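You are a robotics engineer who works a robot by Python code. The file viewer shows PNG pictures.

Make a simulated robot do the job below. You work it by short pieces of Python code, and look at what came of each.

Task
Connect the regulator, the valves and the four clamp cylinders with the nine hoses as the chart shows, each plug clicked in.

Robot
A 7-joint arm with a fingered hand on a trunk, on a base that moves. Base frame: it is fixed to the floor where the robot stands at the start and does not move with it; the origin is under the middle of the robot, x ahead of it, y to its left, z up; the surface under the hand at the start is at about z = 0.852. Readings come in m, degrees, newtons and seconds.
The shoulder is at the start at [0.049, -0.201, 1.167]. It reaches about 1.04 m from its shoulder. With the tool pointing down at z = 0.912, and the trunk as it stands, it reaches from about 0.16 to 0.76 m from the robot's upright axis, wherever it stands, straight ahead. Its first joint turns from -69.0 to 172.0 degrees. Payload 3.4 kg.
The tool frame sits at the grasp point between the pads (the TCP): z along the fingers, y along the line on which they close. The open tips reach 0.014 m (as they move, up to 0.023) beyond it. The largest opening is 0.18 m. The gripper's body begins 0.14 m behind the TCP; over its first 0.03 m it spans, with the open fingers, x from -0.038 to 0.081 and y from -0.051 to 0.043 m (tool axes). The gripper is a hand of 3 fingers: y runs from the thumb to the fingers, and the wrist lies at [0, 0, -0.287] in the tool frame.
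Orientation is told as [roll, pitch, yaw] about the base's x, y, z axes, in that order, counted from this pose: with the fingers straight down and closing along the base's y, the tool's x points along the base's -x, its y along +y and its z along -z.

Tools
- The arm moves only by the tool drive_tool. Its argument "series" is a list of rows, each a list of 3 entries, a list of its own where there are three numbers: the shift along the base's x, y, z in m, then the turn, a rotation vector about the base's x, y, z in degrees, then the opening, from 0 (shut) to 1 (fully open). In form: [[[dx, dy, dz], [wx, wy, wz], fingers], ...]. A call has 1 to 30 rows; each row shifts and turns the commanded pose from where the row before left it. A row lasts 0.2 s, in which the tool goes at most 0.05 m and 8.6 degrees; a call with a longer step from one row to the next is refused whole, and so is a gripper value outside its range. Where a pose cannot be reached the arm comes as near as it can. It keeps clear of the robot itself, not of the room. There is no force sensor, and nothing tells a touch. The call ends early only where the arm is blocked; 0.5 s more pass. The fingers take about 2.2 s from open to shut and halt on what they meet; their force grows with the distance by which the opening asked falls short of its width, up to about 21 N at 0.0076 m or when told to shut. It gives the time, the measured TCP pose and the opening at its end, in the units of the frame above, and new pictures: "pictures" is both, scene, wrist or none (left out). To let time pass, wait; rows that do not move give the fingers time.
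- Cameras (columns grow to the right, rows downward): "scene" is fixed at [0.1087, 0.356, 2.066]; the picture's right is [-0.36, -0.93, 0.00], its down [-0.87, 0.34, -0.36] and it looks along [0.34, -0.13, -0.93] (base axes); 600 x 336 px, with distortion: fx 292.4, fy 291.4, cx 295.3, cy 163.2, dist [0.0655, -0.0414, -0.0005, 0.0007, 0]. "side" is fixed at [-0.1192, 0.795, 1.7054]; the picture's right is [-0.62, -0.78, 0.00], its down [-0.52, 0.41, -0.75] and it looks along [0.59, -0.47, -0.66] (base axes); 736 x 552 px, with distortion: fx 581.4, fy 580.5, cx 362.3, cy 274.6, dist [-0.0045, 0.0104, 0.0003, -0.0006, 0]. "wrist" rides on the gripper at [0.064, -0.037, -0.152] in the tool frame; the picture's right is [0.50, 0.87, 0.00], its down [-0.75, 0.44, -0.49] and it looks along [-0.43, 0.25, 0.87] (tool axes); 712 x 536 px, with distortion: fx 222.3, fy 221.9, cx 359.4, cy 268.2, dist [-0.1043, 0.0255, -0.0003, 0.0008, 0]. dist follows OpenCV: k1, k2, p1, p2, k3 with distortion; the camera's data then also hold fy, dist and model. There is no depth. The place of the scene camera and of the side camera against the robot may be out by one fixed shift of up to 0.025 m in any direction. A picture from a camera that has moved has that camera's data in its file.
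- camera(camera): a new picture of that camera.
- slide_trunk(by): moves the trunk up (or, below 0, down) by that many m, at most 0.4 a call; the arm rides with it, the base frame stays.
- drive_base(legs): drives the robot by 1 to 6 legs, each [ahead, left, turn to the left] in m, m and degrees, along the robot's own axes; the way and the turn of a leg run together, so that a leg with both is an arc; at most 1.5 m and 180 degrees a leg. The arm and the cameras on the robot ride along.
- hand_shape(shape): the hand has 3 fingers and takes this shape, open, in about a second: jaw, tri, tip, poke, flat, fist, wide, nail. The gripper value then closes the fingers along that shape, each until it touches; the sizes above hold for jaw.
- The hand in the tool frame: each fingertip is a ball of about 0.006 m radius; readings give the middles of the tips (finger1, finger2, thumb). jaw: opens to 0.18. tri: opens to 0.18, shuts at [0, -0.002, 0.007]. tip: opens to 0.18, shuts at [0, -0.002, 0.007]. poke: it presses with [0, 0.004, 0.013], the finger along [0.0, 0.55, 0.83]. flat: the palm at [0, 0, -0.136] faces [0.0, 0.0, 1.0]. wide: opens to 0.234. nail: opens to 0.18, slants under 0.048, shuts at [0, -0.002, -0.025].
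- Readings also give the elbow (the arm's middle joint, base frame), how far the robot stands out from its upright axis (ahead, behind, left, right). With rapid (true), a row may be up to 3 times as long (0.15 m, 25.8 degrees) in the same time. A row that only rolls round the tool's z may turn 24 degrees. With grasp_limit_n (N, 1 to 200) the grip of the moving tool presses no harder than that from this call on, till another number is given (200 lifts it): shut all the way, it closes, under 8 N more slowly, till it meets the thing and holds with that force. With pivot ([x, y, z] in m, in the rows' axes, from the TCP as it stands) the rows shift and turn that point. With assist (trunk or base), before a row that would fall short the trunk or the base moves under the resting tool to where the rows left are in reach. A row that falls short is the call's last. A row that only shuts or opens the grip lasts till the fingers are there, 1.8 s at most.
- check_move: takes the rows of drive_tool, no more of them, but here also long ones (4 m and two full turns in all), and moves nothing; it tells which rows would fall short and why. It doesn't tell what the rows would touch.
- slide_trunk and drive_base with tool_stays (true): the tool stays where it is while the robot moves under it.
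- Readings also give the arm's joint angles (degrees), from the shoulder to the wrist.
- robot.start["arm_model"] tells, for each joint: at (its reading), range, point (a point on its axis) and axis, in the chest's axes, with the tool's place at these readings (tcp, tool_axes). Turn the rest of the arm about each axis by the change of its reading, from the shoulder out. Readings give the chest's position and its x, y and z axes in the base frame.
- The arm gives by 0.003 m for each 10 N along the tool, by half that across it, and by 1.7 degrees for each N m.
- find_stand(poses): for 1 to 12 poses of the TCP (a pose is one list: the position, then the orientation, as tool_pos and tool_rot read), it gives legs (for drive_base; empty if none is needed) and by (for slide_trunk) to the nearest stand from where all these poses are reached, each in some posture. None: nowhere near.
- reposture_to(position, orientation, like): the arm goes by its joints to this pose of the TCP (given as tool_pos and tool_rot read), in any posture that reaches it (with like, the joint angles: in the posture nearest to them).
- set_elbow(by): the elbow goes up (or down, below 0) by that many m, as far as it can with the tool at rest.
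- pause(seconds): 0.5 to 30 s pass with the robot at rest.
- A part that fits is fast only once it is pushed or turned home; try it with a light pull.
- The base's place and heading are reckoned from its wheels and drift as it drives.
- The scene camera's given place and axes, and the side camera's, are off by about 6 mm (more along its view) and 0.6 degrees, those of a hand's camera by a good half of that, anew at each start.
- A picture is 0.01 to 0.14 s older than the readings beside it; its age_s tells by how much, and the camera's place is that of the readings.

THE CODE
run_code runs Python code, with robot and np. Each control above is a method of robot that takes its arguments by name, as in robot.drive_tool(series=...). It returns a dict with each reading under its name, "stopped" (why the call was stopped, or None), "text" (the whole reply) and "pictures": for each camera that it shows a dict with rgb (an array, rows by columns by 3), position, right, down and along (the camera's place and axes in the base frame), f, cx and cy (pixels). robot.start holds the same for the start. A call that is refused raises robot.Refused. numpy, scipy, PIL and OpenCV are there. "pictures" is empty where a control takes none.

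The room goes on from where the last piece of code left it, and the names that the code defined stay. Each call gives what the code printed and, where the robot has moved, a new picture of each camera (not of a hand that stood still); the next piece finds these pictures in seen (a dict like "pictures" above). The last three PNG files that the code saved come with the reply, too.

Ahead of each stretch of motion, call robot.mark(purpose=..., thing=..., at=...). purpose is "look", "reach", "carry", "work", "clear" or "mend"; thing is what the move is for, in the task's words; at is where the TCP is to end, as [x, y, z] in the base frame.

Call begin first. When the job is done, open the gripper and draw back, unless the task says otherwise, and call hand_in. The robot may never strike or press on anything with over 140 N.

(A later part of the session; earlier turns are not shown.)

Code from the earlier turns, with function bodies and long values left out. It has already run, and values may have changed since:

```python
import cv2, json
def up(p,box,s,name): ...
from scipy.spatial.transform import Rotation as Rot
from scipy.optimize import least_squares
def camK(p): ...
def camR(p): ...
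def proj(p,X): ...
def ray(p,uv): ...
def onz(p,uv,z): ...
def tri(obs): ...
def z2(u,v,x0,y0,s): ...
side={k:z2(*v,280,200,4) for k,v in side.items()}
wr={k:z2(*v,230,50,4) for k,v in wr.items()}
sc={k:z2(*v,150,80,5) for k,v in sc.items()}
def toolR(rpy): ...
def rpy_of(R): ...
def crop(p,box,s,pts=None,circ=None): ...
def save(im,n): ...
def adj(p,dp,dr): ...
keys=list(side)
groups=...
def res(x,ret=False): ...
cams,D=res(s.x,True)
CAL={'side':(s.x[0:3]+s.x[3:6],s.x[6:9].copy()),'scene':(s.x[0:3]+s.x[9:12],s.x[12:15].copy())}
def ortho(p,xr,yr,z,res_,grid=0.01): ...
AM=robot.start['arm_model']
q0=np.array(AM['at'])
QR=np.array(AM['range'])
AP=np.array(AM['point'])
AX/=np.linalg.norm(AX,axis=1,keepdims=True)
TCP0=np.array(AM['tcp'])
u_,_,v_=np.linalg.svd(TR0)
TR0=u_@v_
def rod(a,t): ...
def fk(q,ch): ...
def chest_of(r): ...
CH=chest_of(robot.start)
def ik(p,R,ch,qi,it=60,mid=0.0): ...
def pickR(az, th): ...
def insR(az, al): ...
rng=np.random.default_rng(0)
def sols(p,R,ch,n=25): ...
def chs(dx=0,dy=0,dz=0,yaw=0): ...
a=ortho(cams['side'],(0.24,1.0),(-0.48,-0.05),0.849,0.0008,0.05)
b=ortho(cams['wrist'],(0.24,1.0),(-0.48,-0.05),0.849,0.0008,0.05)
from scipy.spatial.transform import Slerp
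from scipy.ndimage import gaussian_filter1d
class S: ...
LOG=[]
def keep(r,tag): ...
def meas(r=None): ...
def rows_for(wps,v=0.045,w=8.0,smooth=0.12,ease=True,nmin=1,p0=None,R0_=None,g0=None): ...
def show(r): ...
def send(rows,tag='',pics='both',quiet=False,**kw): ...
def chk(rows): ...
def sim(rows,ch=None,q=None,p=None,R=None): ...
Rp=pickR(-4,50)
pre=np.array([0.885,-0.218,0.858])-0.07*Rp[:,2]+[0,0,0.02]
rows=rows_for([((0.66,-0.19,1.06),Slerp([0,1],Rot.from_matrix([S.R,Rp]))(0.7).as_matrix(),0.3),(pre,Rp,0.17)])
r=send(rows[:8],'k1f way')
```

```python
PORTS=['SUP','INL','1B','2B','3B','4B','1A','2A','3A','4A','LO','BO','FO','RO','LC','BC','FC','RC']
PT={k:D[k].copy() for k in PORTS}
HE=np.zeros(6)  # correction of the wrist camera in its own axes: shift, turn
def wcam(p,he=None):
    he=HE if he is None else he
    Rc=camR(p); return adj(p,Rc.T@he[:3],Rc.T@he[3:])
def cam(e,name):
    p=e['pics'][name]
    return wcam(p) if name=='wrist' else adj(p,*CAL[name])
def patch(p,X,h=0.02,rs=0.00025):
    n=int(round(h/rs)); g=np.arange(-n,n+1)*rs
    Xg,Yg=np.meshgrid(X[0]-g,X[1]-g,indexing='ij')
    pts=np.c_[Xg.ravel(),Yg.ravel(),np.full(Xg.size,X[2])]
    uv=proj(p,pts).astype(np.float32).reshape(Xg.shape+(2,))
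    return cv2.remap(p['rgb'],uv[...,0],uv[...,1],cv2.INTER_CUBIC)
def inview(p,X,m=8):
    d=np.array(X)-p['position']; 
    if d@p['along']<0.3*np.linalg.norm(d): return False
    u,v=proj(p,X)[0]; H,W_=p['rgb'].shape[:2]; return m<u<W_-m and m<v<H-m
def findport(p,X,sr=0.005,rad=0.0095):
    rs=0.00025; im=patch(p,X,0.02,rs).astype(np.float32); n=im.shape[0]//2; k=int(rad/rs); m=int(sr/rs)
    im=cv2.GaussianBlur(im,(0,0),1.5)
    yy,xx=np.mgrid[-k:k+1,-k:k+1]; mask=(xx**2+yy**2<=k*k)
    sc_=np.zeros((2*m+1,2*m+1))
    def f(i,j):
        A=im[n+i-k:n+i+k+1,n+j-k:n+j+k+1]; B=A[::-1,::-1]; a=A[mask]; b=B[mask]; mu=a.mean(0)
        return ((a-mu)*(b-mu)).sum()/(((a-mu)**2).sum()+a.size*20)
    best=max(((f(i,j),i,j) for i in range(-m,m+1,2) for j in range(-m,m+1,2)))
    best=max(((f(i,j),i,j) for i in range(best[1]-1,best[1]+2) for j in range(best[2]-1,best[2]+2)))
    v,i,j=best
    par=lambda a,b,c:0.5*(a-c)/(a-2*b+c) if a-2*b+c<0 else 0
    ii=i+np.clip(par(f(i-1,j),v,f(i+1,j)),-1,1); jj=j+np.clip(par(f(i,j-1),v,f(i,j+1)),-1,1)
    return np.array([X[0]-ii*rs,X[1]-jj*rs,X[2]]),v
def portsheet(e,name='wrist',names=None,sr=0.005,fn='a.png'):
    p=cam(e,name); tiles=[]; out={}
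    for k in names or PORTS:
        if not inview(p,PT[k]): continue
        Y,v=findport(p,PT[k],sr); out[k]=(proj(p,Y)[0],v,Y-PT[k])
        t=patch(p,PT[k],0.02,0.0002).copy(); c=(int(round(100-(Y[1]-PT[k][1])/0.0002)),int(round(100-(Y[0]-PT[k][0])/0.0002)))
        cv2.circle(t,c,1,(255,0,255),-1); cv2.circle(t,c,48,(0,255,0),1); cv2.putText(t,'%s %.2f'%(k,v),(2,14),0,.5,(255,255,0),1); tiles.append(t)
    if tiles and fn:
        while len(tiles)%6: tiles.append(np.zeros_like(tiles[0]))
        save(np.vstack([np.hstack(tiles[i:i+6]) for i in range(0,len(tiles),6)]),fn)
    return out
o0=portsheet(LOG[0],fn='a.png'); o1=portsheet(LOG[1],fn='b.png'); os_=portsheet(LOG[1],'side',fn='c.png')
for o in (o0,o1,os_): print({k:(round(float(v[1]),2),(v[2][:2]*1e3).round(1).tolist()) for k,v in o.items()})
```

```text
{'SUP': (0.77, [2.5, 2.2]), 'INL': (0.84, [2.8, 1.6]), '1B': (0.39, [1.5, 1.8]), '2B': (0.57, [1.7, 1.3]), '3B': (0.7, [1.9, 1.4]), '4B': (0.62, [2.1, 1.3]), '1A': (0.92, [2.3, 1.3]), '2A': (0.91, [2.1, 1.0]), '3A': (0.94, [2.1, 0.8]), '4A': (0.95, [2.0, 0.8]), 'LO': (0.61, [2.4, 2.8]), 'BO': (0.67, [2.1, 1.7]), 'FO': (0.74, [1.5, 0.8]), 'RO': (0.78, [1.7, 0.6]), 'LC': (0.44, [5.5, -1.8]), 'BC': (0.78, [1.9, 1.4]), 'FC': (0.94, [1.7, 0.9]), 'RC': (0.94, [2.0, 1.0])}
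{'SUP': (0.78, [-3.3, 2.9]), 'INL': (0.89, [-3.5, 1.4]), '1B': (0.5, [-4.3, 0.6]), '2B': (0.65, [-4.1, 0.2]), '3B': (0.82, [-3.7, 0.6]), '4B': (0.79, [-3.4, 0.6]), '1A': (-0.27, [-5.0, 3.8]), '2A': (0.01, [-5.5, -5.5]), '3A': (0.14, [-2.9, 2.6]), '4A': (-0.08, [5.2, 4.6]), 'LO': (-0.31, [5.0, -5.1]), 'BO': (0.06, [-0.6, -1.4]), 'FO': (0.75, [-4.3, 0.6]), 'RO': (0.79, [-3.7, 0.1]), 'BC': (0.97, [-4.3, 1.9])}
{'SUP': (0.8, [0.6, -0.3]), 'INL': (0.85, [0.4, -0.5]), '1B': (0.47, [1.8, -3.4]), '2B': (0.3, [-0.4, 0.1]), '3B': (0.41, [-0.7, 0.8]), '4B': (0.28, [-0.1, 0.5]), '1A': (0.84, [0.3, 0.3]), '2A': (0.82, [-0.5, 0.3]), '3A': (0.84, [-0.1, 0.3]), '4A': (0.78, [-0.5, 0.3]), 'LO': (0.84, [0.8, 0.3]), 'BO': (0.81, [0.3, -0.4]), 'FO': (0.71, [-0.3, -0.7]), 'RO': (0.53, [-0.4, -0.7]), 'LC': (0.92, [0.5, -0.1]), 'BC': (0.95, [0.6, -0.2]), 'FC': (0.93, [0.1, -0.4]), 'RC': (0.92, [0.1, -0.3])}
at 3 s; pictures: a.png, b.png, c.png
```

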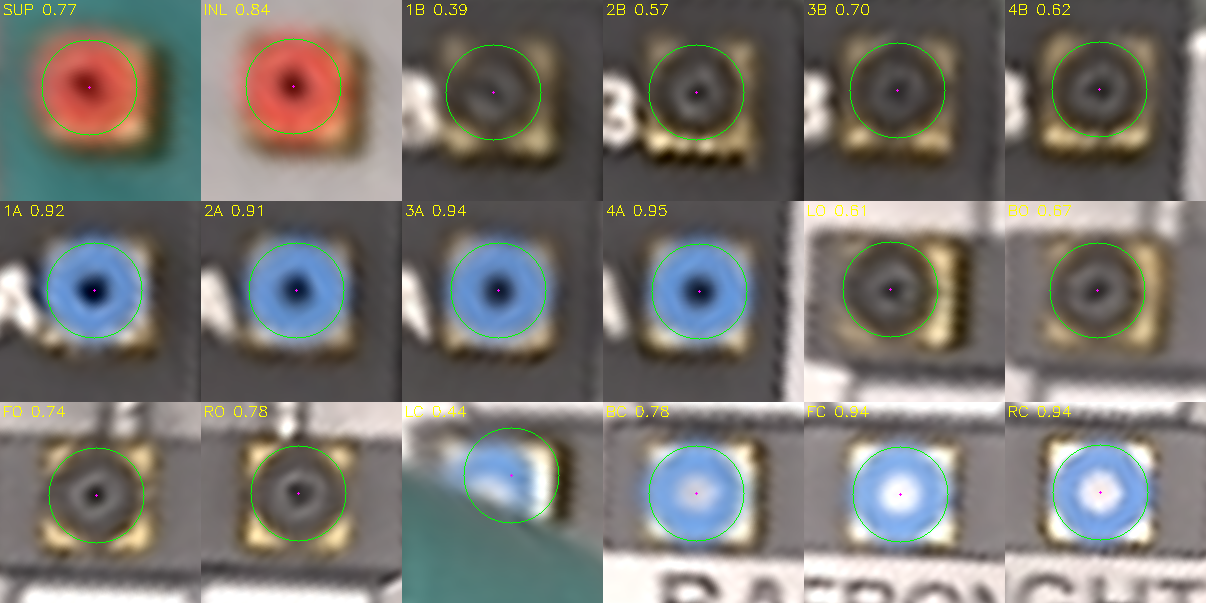

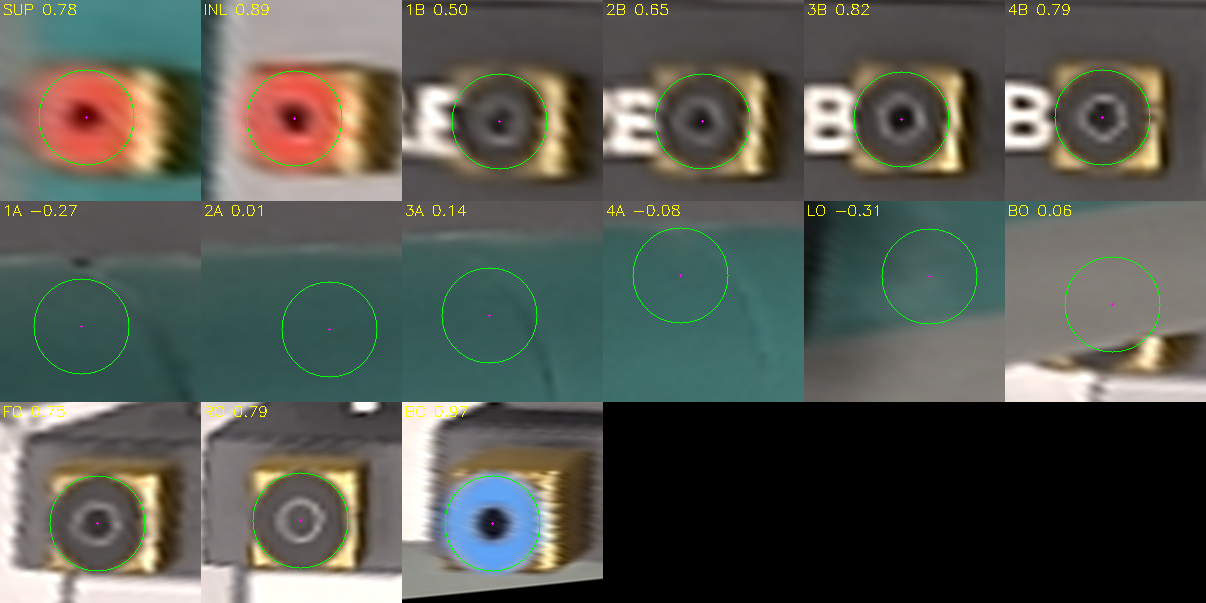

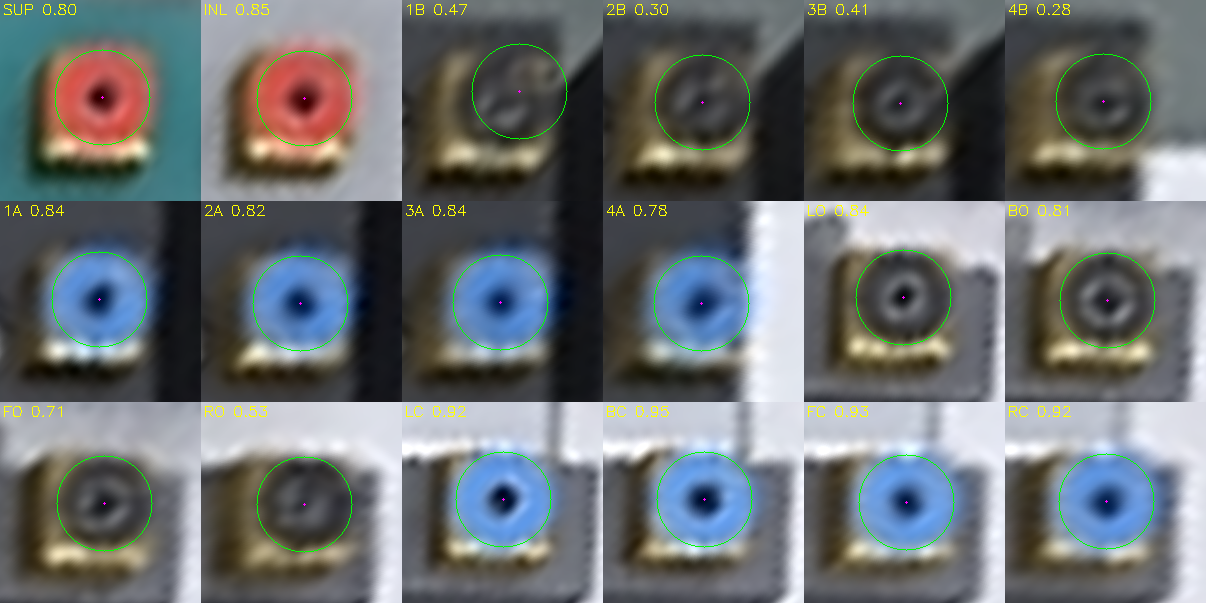

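```python
OBS=[]  # (log index, camera, landmark, uv, sigma)
for k,v in o0.items():
    if k!='LC': OBS.append((0,'wrist',k,v[0],0.25))
for k in ['SUP','INL','1B','2B','3B','4B','FO','RO','BC']: OBS.append((1,'wrist',k,o1[k][0],0.25))
for k,v in os_.items():
    if k!='1B': OBS.append((1,'side',k,v[0],0.25))
for k,v in sc.items(): OBS.append((0,'scene',k,np.array(v),0.4))
for k in keys:
    if k not in PORTS:
        OBS.append((0,'side',k,np.array(side[k]),0.5))
        if k in wr: OBS.append((0,'wrist',k,np.array(wr[k]),0.5))
LM={k:v.copy() for k,v in D.items()}
def bundle(verbose=True):
    global HE,POSE
    ks=sorted({o[2] for o in OBS}); ws=sorted({o[0] for o in OBS if o[1]=='wrist'}); nk=len(ks); ki={k:i for i,k in enumerate(ks)}
    grp={}
    for o in OBS: grp.setdefault((o[0],o[1]),[]).append(o)
    grp={g:(np.array([ki[o[2]] for o in v]),np.array([o[3] for o in v]),np.array([o[4] for o in v])) for g,v in grp.items()}
    gi=[[ki[k] for k in g if k in ki] for g in groups]
    def un(x): return x[:3],x[3:9],x[9:15],x[15:21],x[21:21+6*len(ws)].reshape(-1,6),x[21+6*len(ws):].reshape(-1,3)
    def f(x):
        sh,a,b,he,po,X=un(x); w6=np.array([.005]*3+[.007]*3)
        r=[sh/.013,a/w6,b/w6,he/np.array([.003]*3+[.005]*3),(po/np.array([SP]*3+[SR]*3)).ravel()]
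        for (i,n),(ix,uv,sg) in grp.items():
            p=LOG[i]['pics'][n]
            if n=='wrist': c=adj(wcam(p,he),*np.split(po[ws.index(i)],2))
            else: d=a if n=='side' else b; c=adj(p,sh+d[:3],d[3:])
            r.append(((proj(c,X[ix])-uv)/sg[:,None]).ravel())
        for g in gi: r.append((X[g,2]-X[g,2].mean())/.0002)
        return np.concatenate(r)
    x0=np.r_[np.zeros(3),np.r_[CAL['side']],np.r_[CAL['scene']],HE,np.zeros(6*len(ws)),np.array([LM[k] for k in ks]).ravel()]
    s_=least_squares(f,x0,loss='soft_l1',f_scale=2,x_scale=0.001,max_nfev=30)
    sh,a,b,he,po,X=un(s_.x); HE=he.copy(); CAL['side']=(sh+a[:3],a[3:]); CAL['scene']=(sh+b[:3],b[3:]); POSE=dict(zip(ws,po))
    for k in ks:
        LM[k]=X[ki[k]].copy()
        if k in PT: PT[k]=LM[k].copy()
    if verbose:
        sd=np.sqrt(np.diag(np.linalg.inv(s_.jac.T@s_.jac)))
        print('cost',round(s_.cost,1),'n',len(s_.fun),'HE mm/mrad',(HE*1e3).round(1),'sd',(sd[15:21]*1e3).round(1))
        for i in ws[-6:]: print(' pose',i,(POSE[i]*1e3).round(1))
        print({k:LM[k].round(4).tolist() for k in ['4B','1A','LO','RC','c_nr','k1n']}, 'sd 4B',(un(sd)[5][ki['4B']]*1e3).round(1))
SP,SR=0.0005,0.0015
bundle()
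for e in LOG:
    p,R=meas(e['r']); w=e['pics']['wrist']; print(R.T@(w['position']-p),(camR(w)@R).ravel())
e=LOG[1]; c=cam(e,'wrist')
save(ortho(c,(0.82,0.95),(-0.33,-0.18),LM['k1n'][2],0.0002),'a.png')
```

```text
cost 18.5 n 263 HE mm/mrad [-2.3 -2.1 -0.2  3.5 -1.7 -0.5] sd [1.8 1.9 2.9 2.2 2.3 3. ]
 pose 0 [-0.1 -0.1  0.   0.2  0.3 -0. ]
 pose 1 [ 0.1  0.  -0.  -0.2 -0.5 -0. ]
{'4B': [0.5726, -0.0545, 0.9152], '1A': [0.5244, 0.1566, 0.9151], 'LO': [0.4399, 0.3292, 0.911], 'RC': [0.3227, -0.0541, 0.9109], 'c_nr': [0.2756, -0.1409, 0.8558], 'k1n': [0.3087, -0.1699, 0.8521]} sd 4B [1.8 1.8 4.4]
[ 0.0631 -0.0368 -0.152 ] [ 0.5018  0.865   0.0001 -0.7535  0.4372 -0.4909 -0.4247  0.2463  0.8712]
[ 0.0643 -0.039  -0.1517] [ 0.5022  0.8648 -0.0024 -0.7541  0.4365 -0.4907 -0.4233  0.2483  0.8713]
at 3 s; pictures: a.png
```

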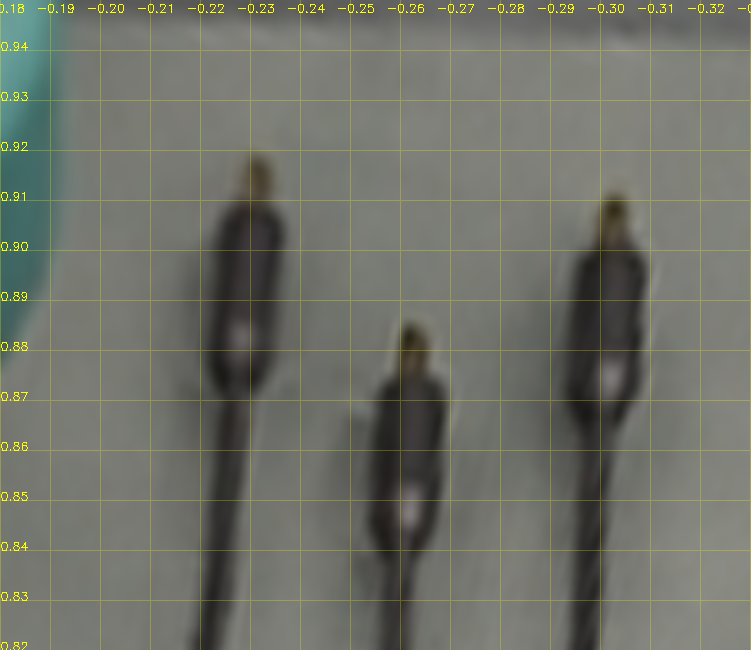

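```python
PINCH=np.array([0,0.0075,0.007])
Rp=pickR(-5,50); g0=np.array([0.884,-0.2285,0.852])-Rp@PINCH
pre=g0-0.04*Rp[:,2]+[0,0,0.02]
rows=rows_for([(pre,Rp,0.165)])
robot.mark(purpose='reach',thing='far plug of the first black hose',at=g0.tolist())
r=send(rows,'k1f pre')
e=LOG[-1]; c=cam(e,'wrist'); p,R=meas()
print(R.T@(e['pics']['wrist']['position']-p))
tp=np.array(r['fingertips'])@R.T+p
save(crop(e['pics']['wrist'],(280,180,440,330),7,tp,.006),'a.png')
save(ortho(c,(0.82,0.95),(-0.33,-0.18),LM['k1n'][2],0.0002),'b.png')
```

```text
t 5.2 stop None pos [ 0.8533 -0.2238  0.9089] err mm [0.4 2.  0.9] rot err [-0. -0. -0.] w 0.027
  q [107.8, 37.0, -114.7, 77.1, -122.8, 44.3, 66.3] tips [[17.5, 10.2, 8.7], [-19.0, 10.6, 8.5], [0.6, -21.3, 7.7]]
[ 0.0644 -0.0382 -0.1521]
at 5 s; pictures: scene, wrist, side, a.png, b.png
```

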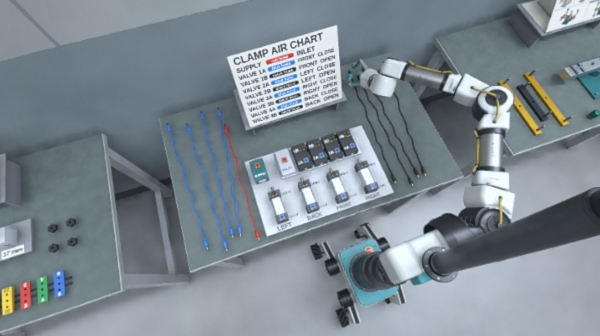

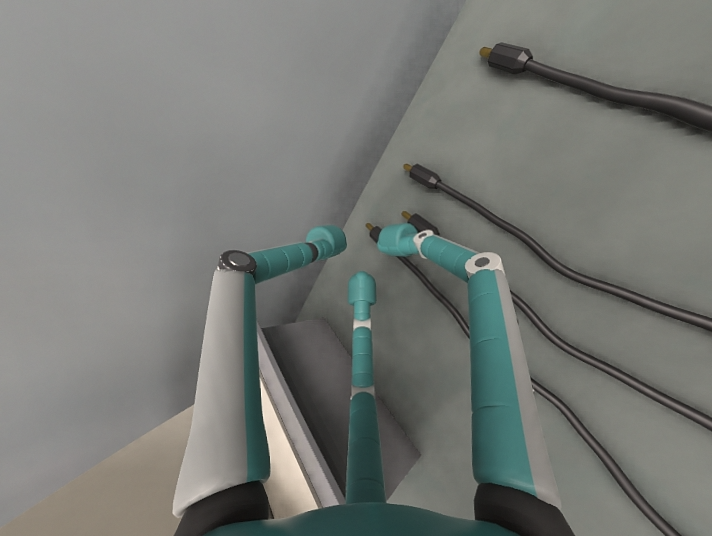

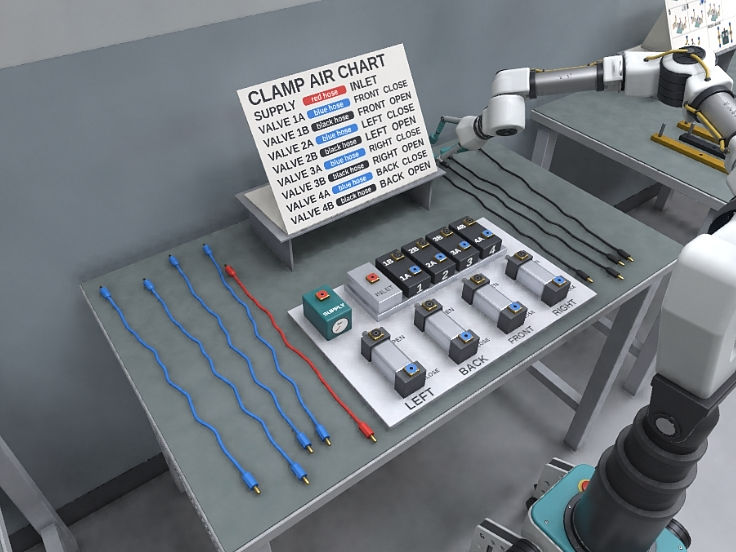

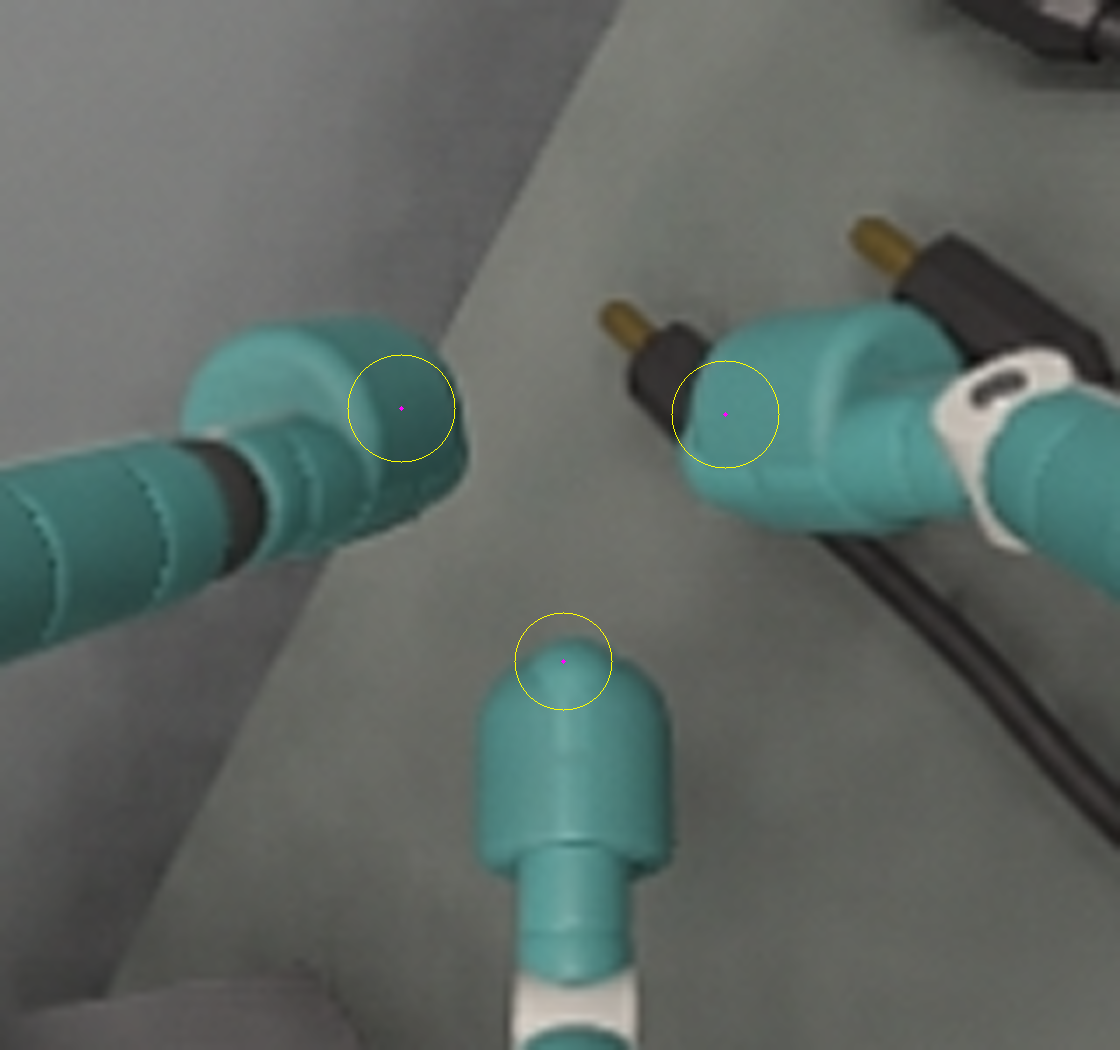

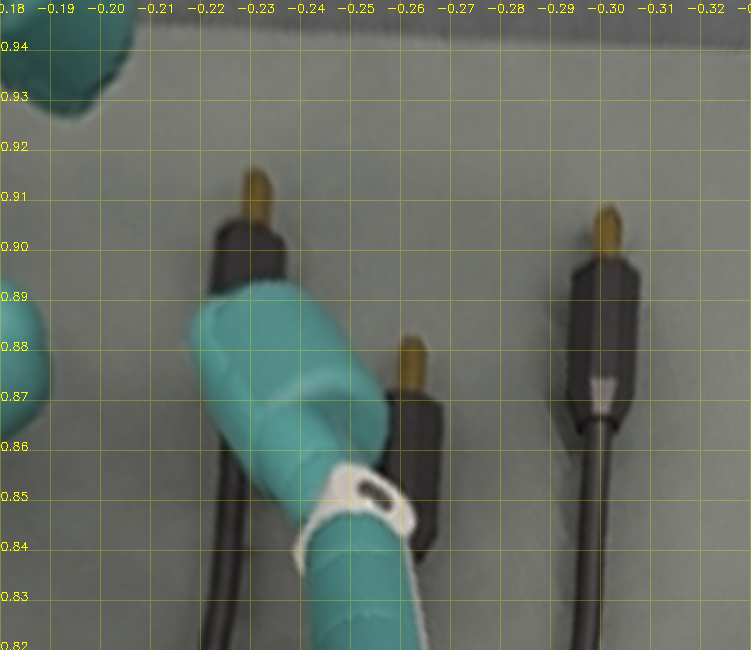

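```python
a=crop(LOG[2]['pics']['wrist'],(470,30,560,90),14); save(a,'a.png')
z=LM['k1n'][2]
save(np.hstack([ortho(cam(LOG[1],'wrist'),(0.83,0.93),(-0.43,-0.38),z,0.000125),ortho(cam(LOG[2],'wrist'),(0.83,0.93),(-0.43,-0.38),z,0.000125),ortho(cam(LOG[0],'wrist'),(0.83,0.93),(-0.43,-0.38),z,0.000125)]),'b.png')
for e in LOG: print(e['pics']['wrist']['position'])
```

```text
[0.3549 0.0066 1.3445]
[ 0.5341 -0.1943  1.2197]
[ 0.7561 -0.2799  1.0359]
at 5 s; pictures: a.png, b.png
```

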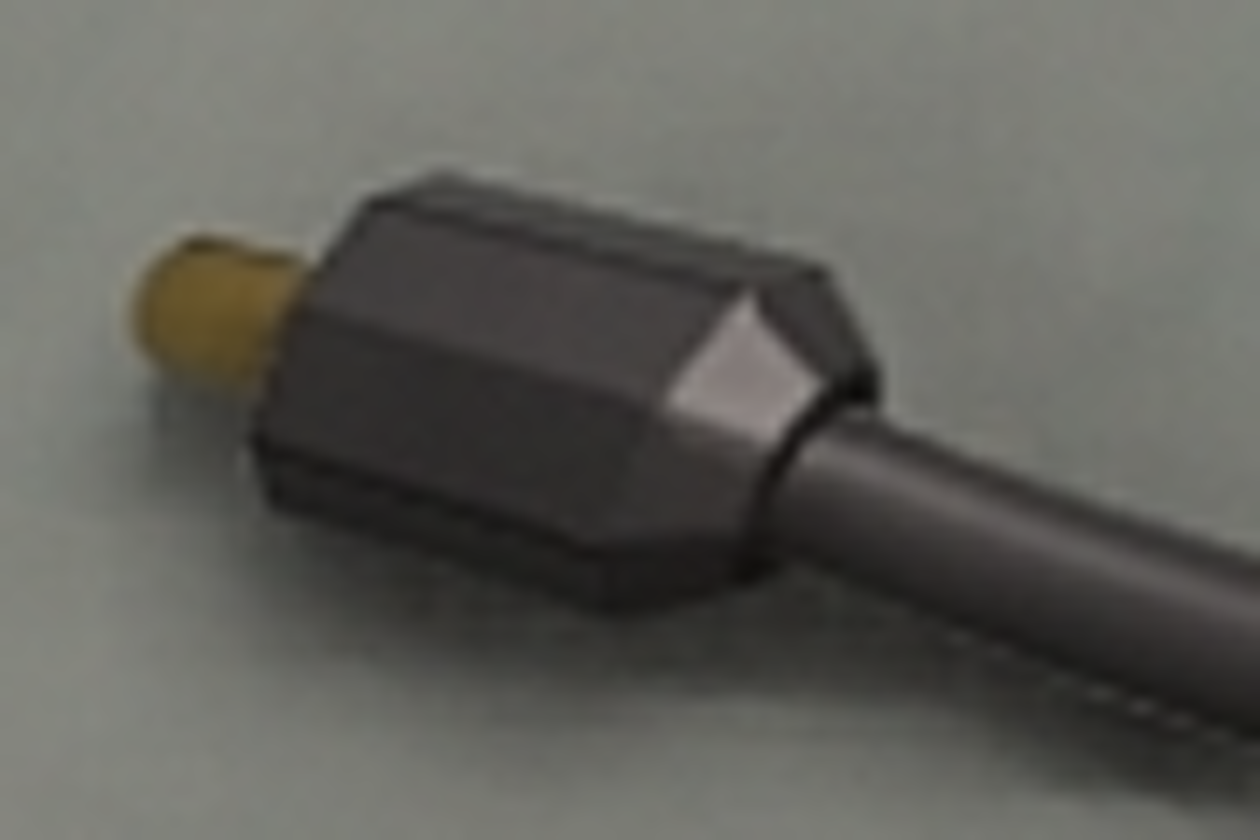

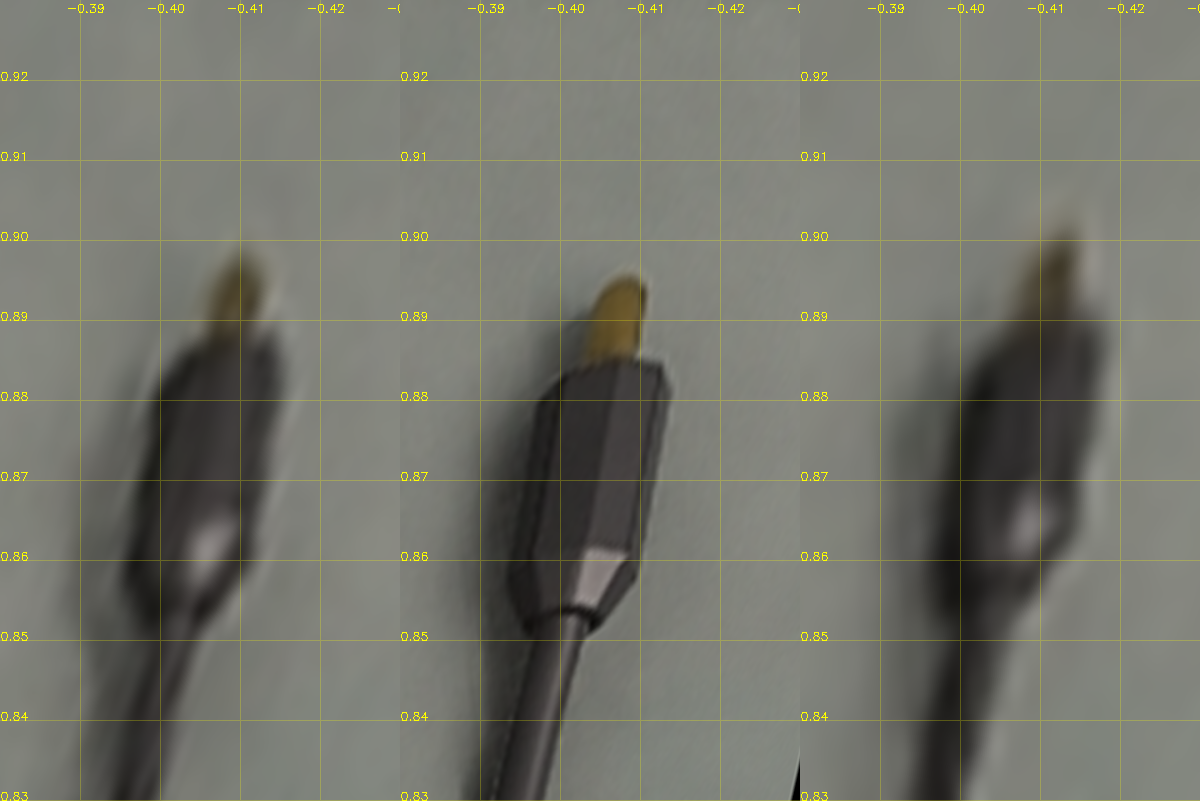

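```python
def addobs(i,name,k,X):
    OBS.append((i,name,k,proj(cam(LOG[i],name),X)[0],0.4))
    if k not in LM: LM[k]=np.array(X,float)
for i,d in {0:{'k4f':(0.897,-0.4115)},1:{'k4f':(0.8945,-0.4093),'k1f':(0.9152,-0.231),'k2f':(0.8816,-0.2622),'k3f':(0.9072,-0.3023)},2:{'k4f':(0.8917,-0.4072),'k1f':(0.9128,-0.2314),'k2f':(0.8795,-0.2624),'k3f':(0.905,-0.3015)}}.items():
    for k,v in d.items(): addobs(i,'wrist',k,[*v,z])
groups[3]+=['k1f','k2f','k3f','k4f']
bundle()
print({k:LM[k] for k in ['k1f','k2f','k3f','k4f']})
e=LOG[2]; p,R=meas(e['r']); tp=np.array(e['r']['fingertips'])@R.T+p
save(crop(cam(e,'wrist'),(280,180,440,330),7,tp,.006),'a.png')
e=LOG[0]; p,R=meas(e['r']); tp=np.array(e['r']['fingertips'])@R.T+p; W=cam(e,'wrist')
save(np.hstack([crop(W,(195,165,275,245),8,tp,.006),crop(W,(460,165,540,245),8,tp,.006),crop(W,(320,320,400,400),8,tp,.006)]),'b.png')
```

```text
cost 20.4 n 291 HE mm/mrad [-1.6 -3.4 -0.1  5.1 -0.   0. ] sd [1.7 1.4 2.9 1.9 1.9 2.8]
 pose 0 [-0.1 -0.2  0.1  0.3  0.5 -0.5]
 pose 1 [-0.1  0.3 -0.3  0.1 -0.2  0.3]
 pose 2 [ 0.1 -0.1  0.2 -0.4 -0.4  0.1]
{'4B': [0.5716, -0.0546, 0.9116], '1A': [0.5231, 0.1577, 0.9116], 'LO': [0.438, 0.3314, 0.9078], 'RC': [0.3201, -0.0541, 0.9078], 'c_nr': [0.2727, -0.1415, 0.8523], 'k1n': [0.3059, -0.1706, 0.8486]} sd 4B [1.6 1.5 3.3]
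{'k1f': array([ 0.9158, -0.2326,  0.8486]), 'k2f': array([ 0.882 , -0.2641,  0.8486]), 'k3f': array([ 0.9079, -0.304 ,  0.8486]), 'k4f': array([ 0.8945, -0.4116,  0.8486])}
at 5 s; pictures: a.png, b.png
```

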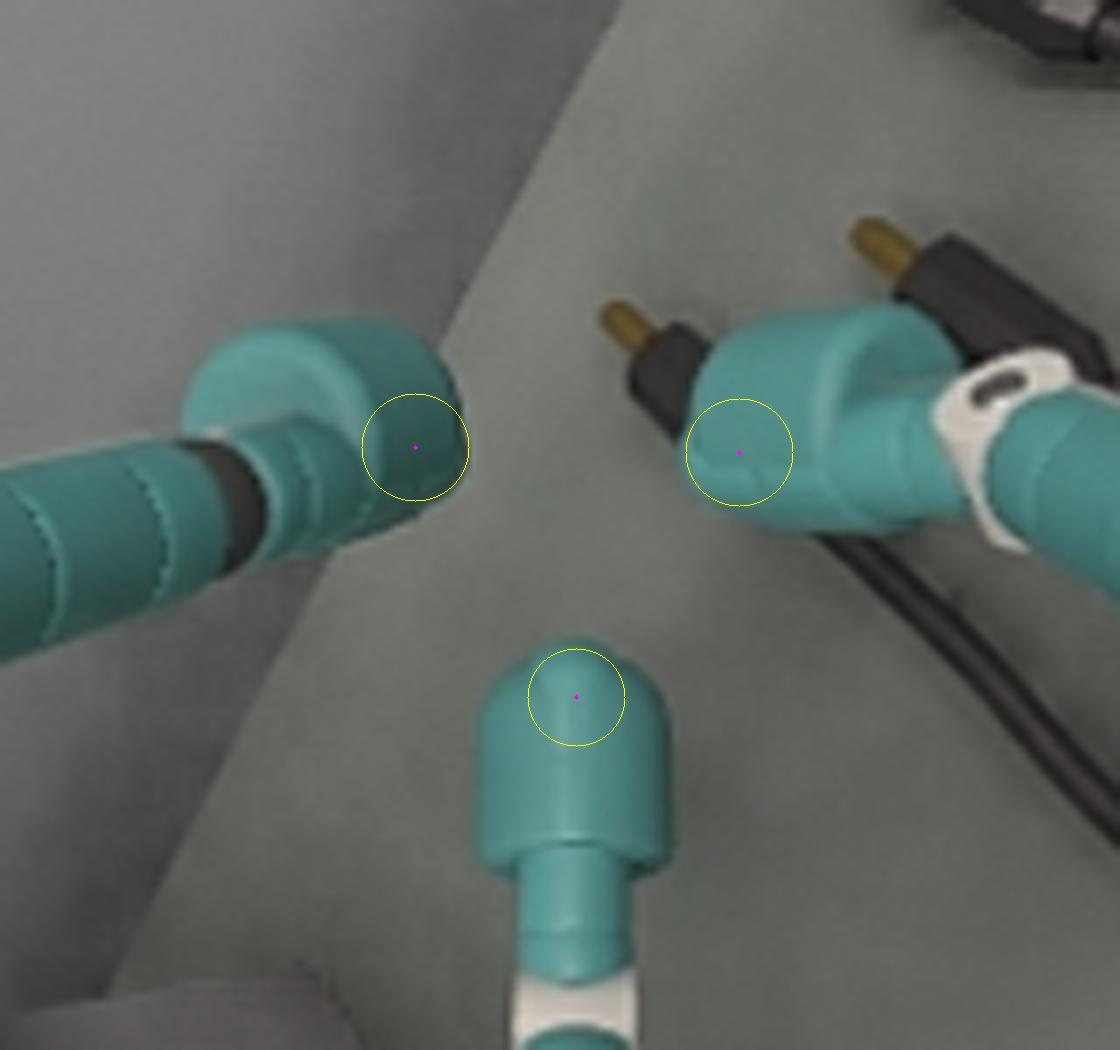

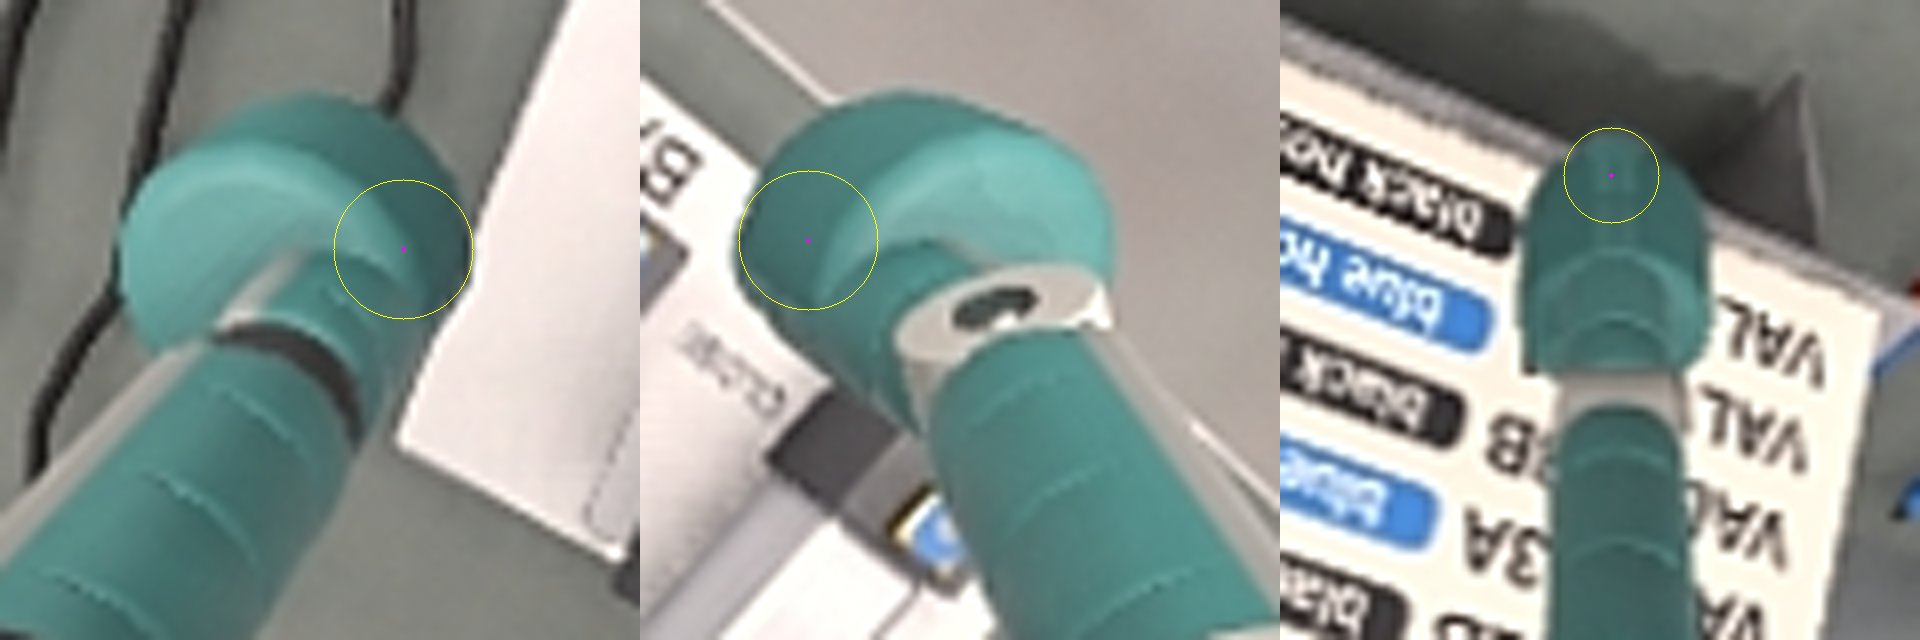

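```python
MP=np.array([0.064,-0.0372,-0.152]); MR=np.array([[0.502,0.865,0],[-0.7538,0.4374,-0.4908],[-0.4245,0.2464,0.8713]]); u_,_,v_=np.linalg.svd(MR); MR=u_@v_
def tcp_cam(e):
    w=e['pics']['wrist']; R=camR(w).T@MR; return w['position']-R@MP,R
def show(r):
    p,R=meas(r)
    s_='t %.1f stop %s pos %s err %s rot %s w %.4f'%(r['t'],r['stopped'],p,((p-S.p)*1e3).round(1),np.degrees(Rot.from_matrix(R@S.R.T).as_rotvec()).round(1),r['gripper_width'])
    if 'wrist' in r['pictures']:
        pc,Rc=tcp_cam({'pics':r['pictures']}); s_+=' | by camera err %s rot %s'%(((pc-S.p)*1e3).round(1),np.degrees(Rot.from_matrix(Rc@S.R.T).as_rotvec()).round(2))
    print(s_); print('  q',r['joint angles'],'tips',(np.array(r['fingertips'])*1e3).round(1).tolist(),'trunk',r['trunk travel left (down, up)'])
show(S.r)
def U(az): return np.array([np.cos(np.radians(az)),np.sin(np.radians(az)),0])
Rp=pickR(-4.5,50); pinch=LM['k1f']-0.0295*U(-4.5)
g0=pinch-Rp@np.array([0,0.0075,0.008])
print(g0,(g0+Rp@np.array([0,0.0104,0.0085]))[2])
g1=g0+[0,0,0.006]
rows=rows_for([(g1+[-0.004,0,0.015],Rp,None,0.02),(g1,Rp,None,0.008)])
r=send(rows,'k1f low')
e=LOG[-1]; c=cam(e,'wrist'); p,R=tcp_cam(e)
tp=np.array(r['fingertips'])@R.T+p; print(tp)
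save(crop(c,(290,190,430,320),8,np.vstack([tp,LM['k1f'],LM['k2f']]),.006),'a.png')
```

```text
t 5.2 stop None pos [ 0.8533 -0.2238  0.9089] err [0.4 2.  0.9] rot [-0. -0. -0.] w 0.0270 | by camera err [0.7 2.  1.8] rot [ 0.19  0.09 -0.01]
  q [107.8, 37.0, -114.7, 77.1, -122.8, 44.3, 66.3] tips [[17.5, 10.2, 8.7], [-19.0, 10.6, 8.5], [0.6, -21.3, 7.7]] trunk [-0.275, 0.267]
[ 0.8851 -0.2302  0.8595] 0.8460290754614226
t 6.8 stop None pos [ 0.8839 -0.2273  0.8656] err [-1.2  2.9  0.1] rot [-0.  -0.1  0. ] w 0.0277 | by camera err [1.1 2.1 1. ] rot [ 0.11 -0.16 -0.05]
  q [101.9, 33.3, -113.9, 67.2, -122.5, 38.6, 63.0] tips [[18.4, 10.0, 8.2], [-17.4, 9.5, 7.3], [0.6, -21.3, 7.7]] trunk [-0.275, 0.267]
[[ 0.8847 -0.2464  0.8535]
 [ 0.8872 -0.2107  0.8546]
 [ 0.9057 -0.2303  0.8779]]
at 7 s; pictures: scene, wrist, side, a.png
```

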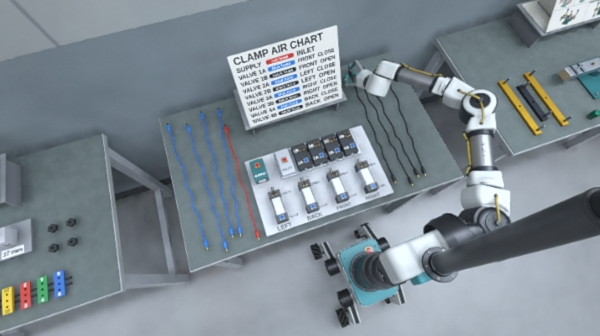

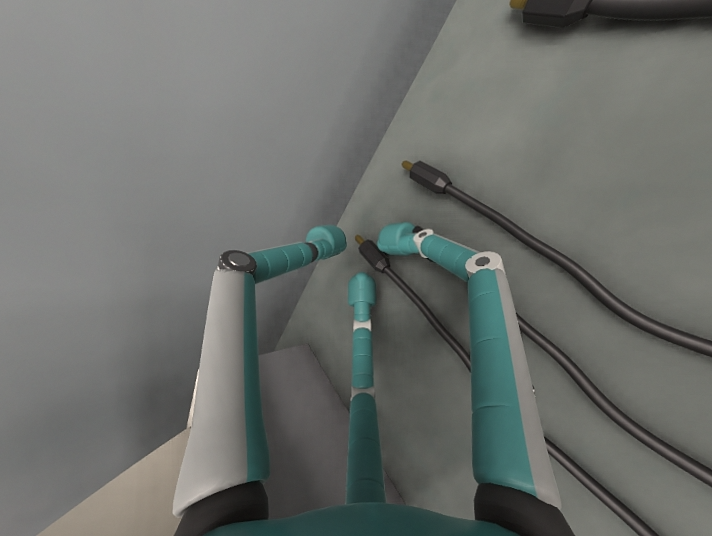

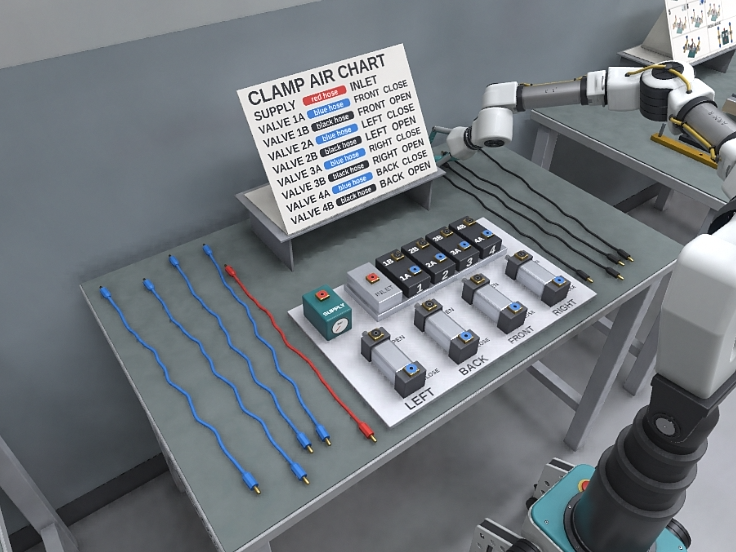

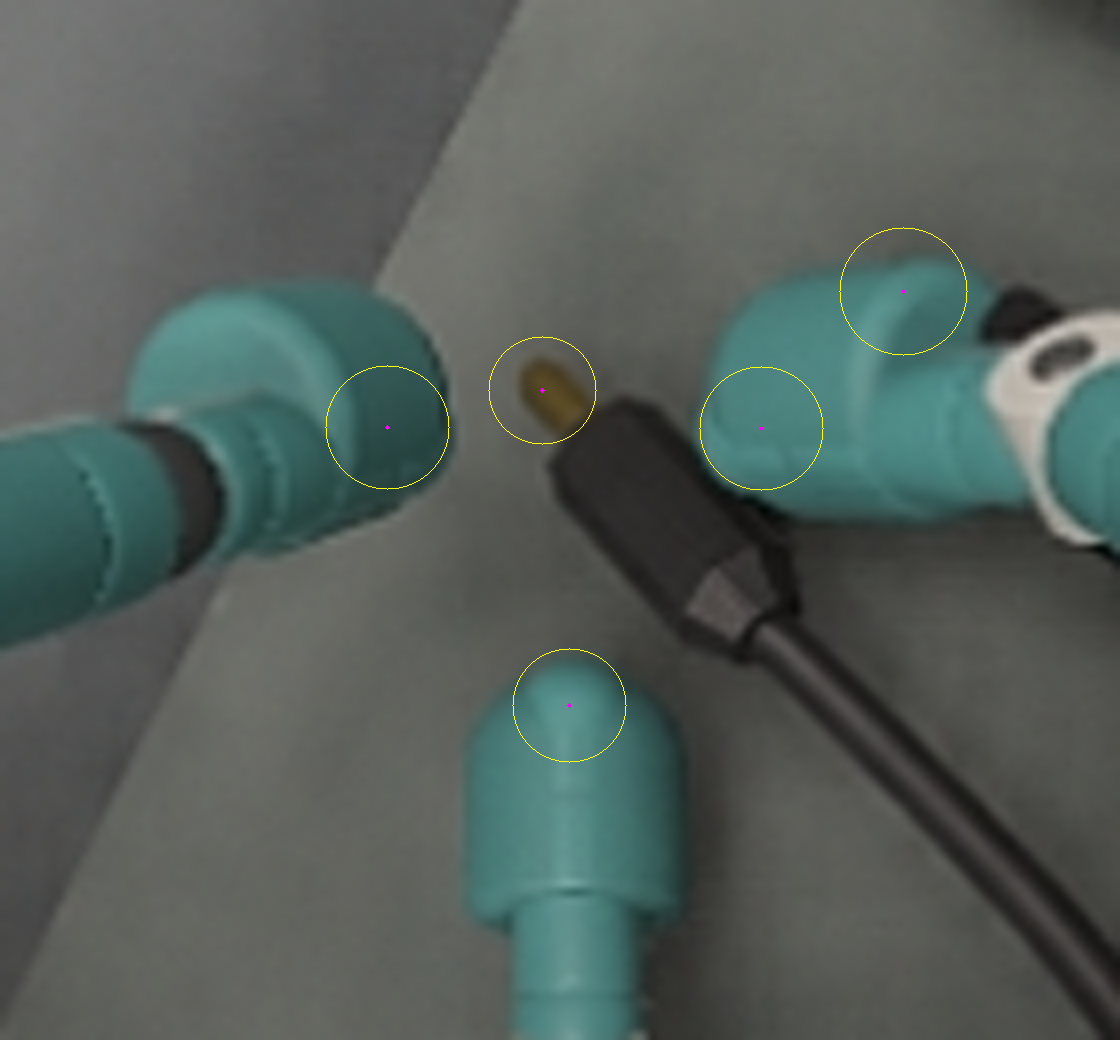

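```python
r=send(rows_for([(S.p+[-0.0005,-0.002,-0.005],Rp,None,0.003)]),'k1f down')
e=LOG[-1]; c=cam(e,'wrist'); p,R=tcp_cam(e)
tp=np.array(r['fingertips'])@R.T+p; print(tp)
save(crop(c,(290,190,430,320),8,np.vstack([tp,LM['k1f'],LM['k2f']]),.006),'a.png')
```

```text
t 7.8 stop None pos [ 0.8841 -0.2309  0.8632] err [-0.5  1.3  2.7] rot [-0.3  0.  -0. ] w 0.0283 | by camera err [0.7 1.2 4.6] rot [-0.06 -0.15 -0.05]
  q [101.6, 33.4, -113.9, 67.0, -122.7, 38.3, 62.8] tips [[14.9, 6.9, 5.7], [-17.4, 9.5, 7.3], [0.6, -21.3, 7.7]] trunk [-0.275, 0.267]
[[ 0.8841 -0.2458  0.8562]
 [ 0.8862 -0.2136  0.8531]
 [ 0.9048 -0.2331  0.8765]]
at 8 s; pictures: scene, wrist, side, a.png
```

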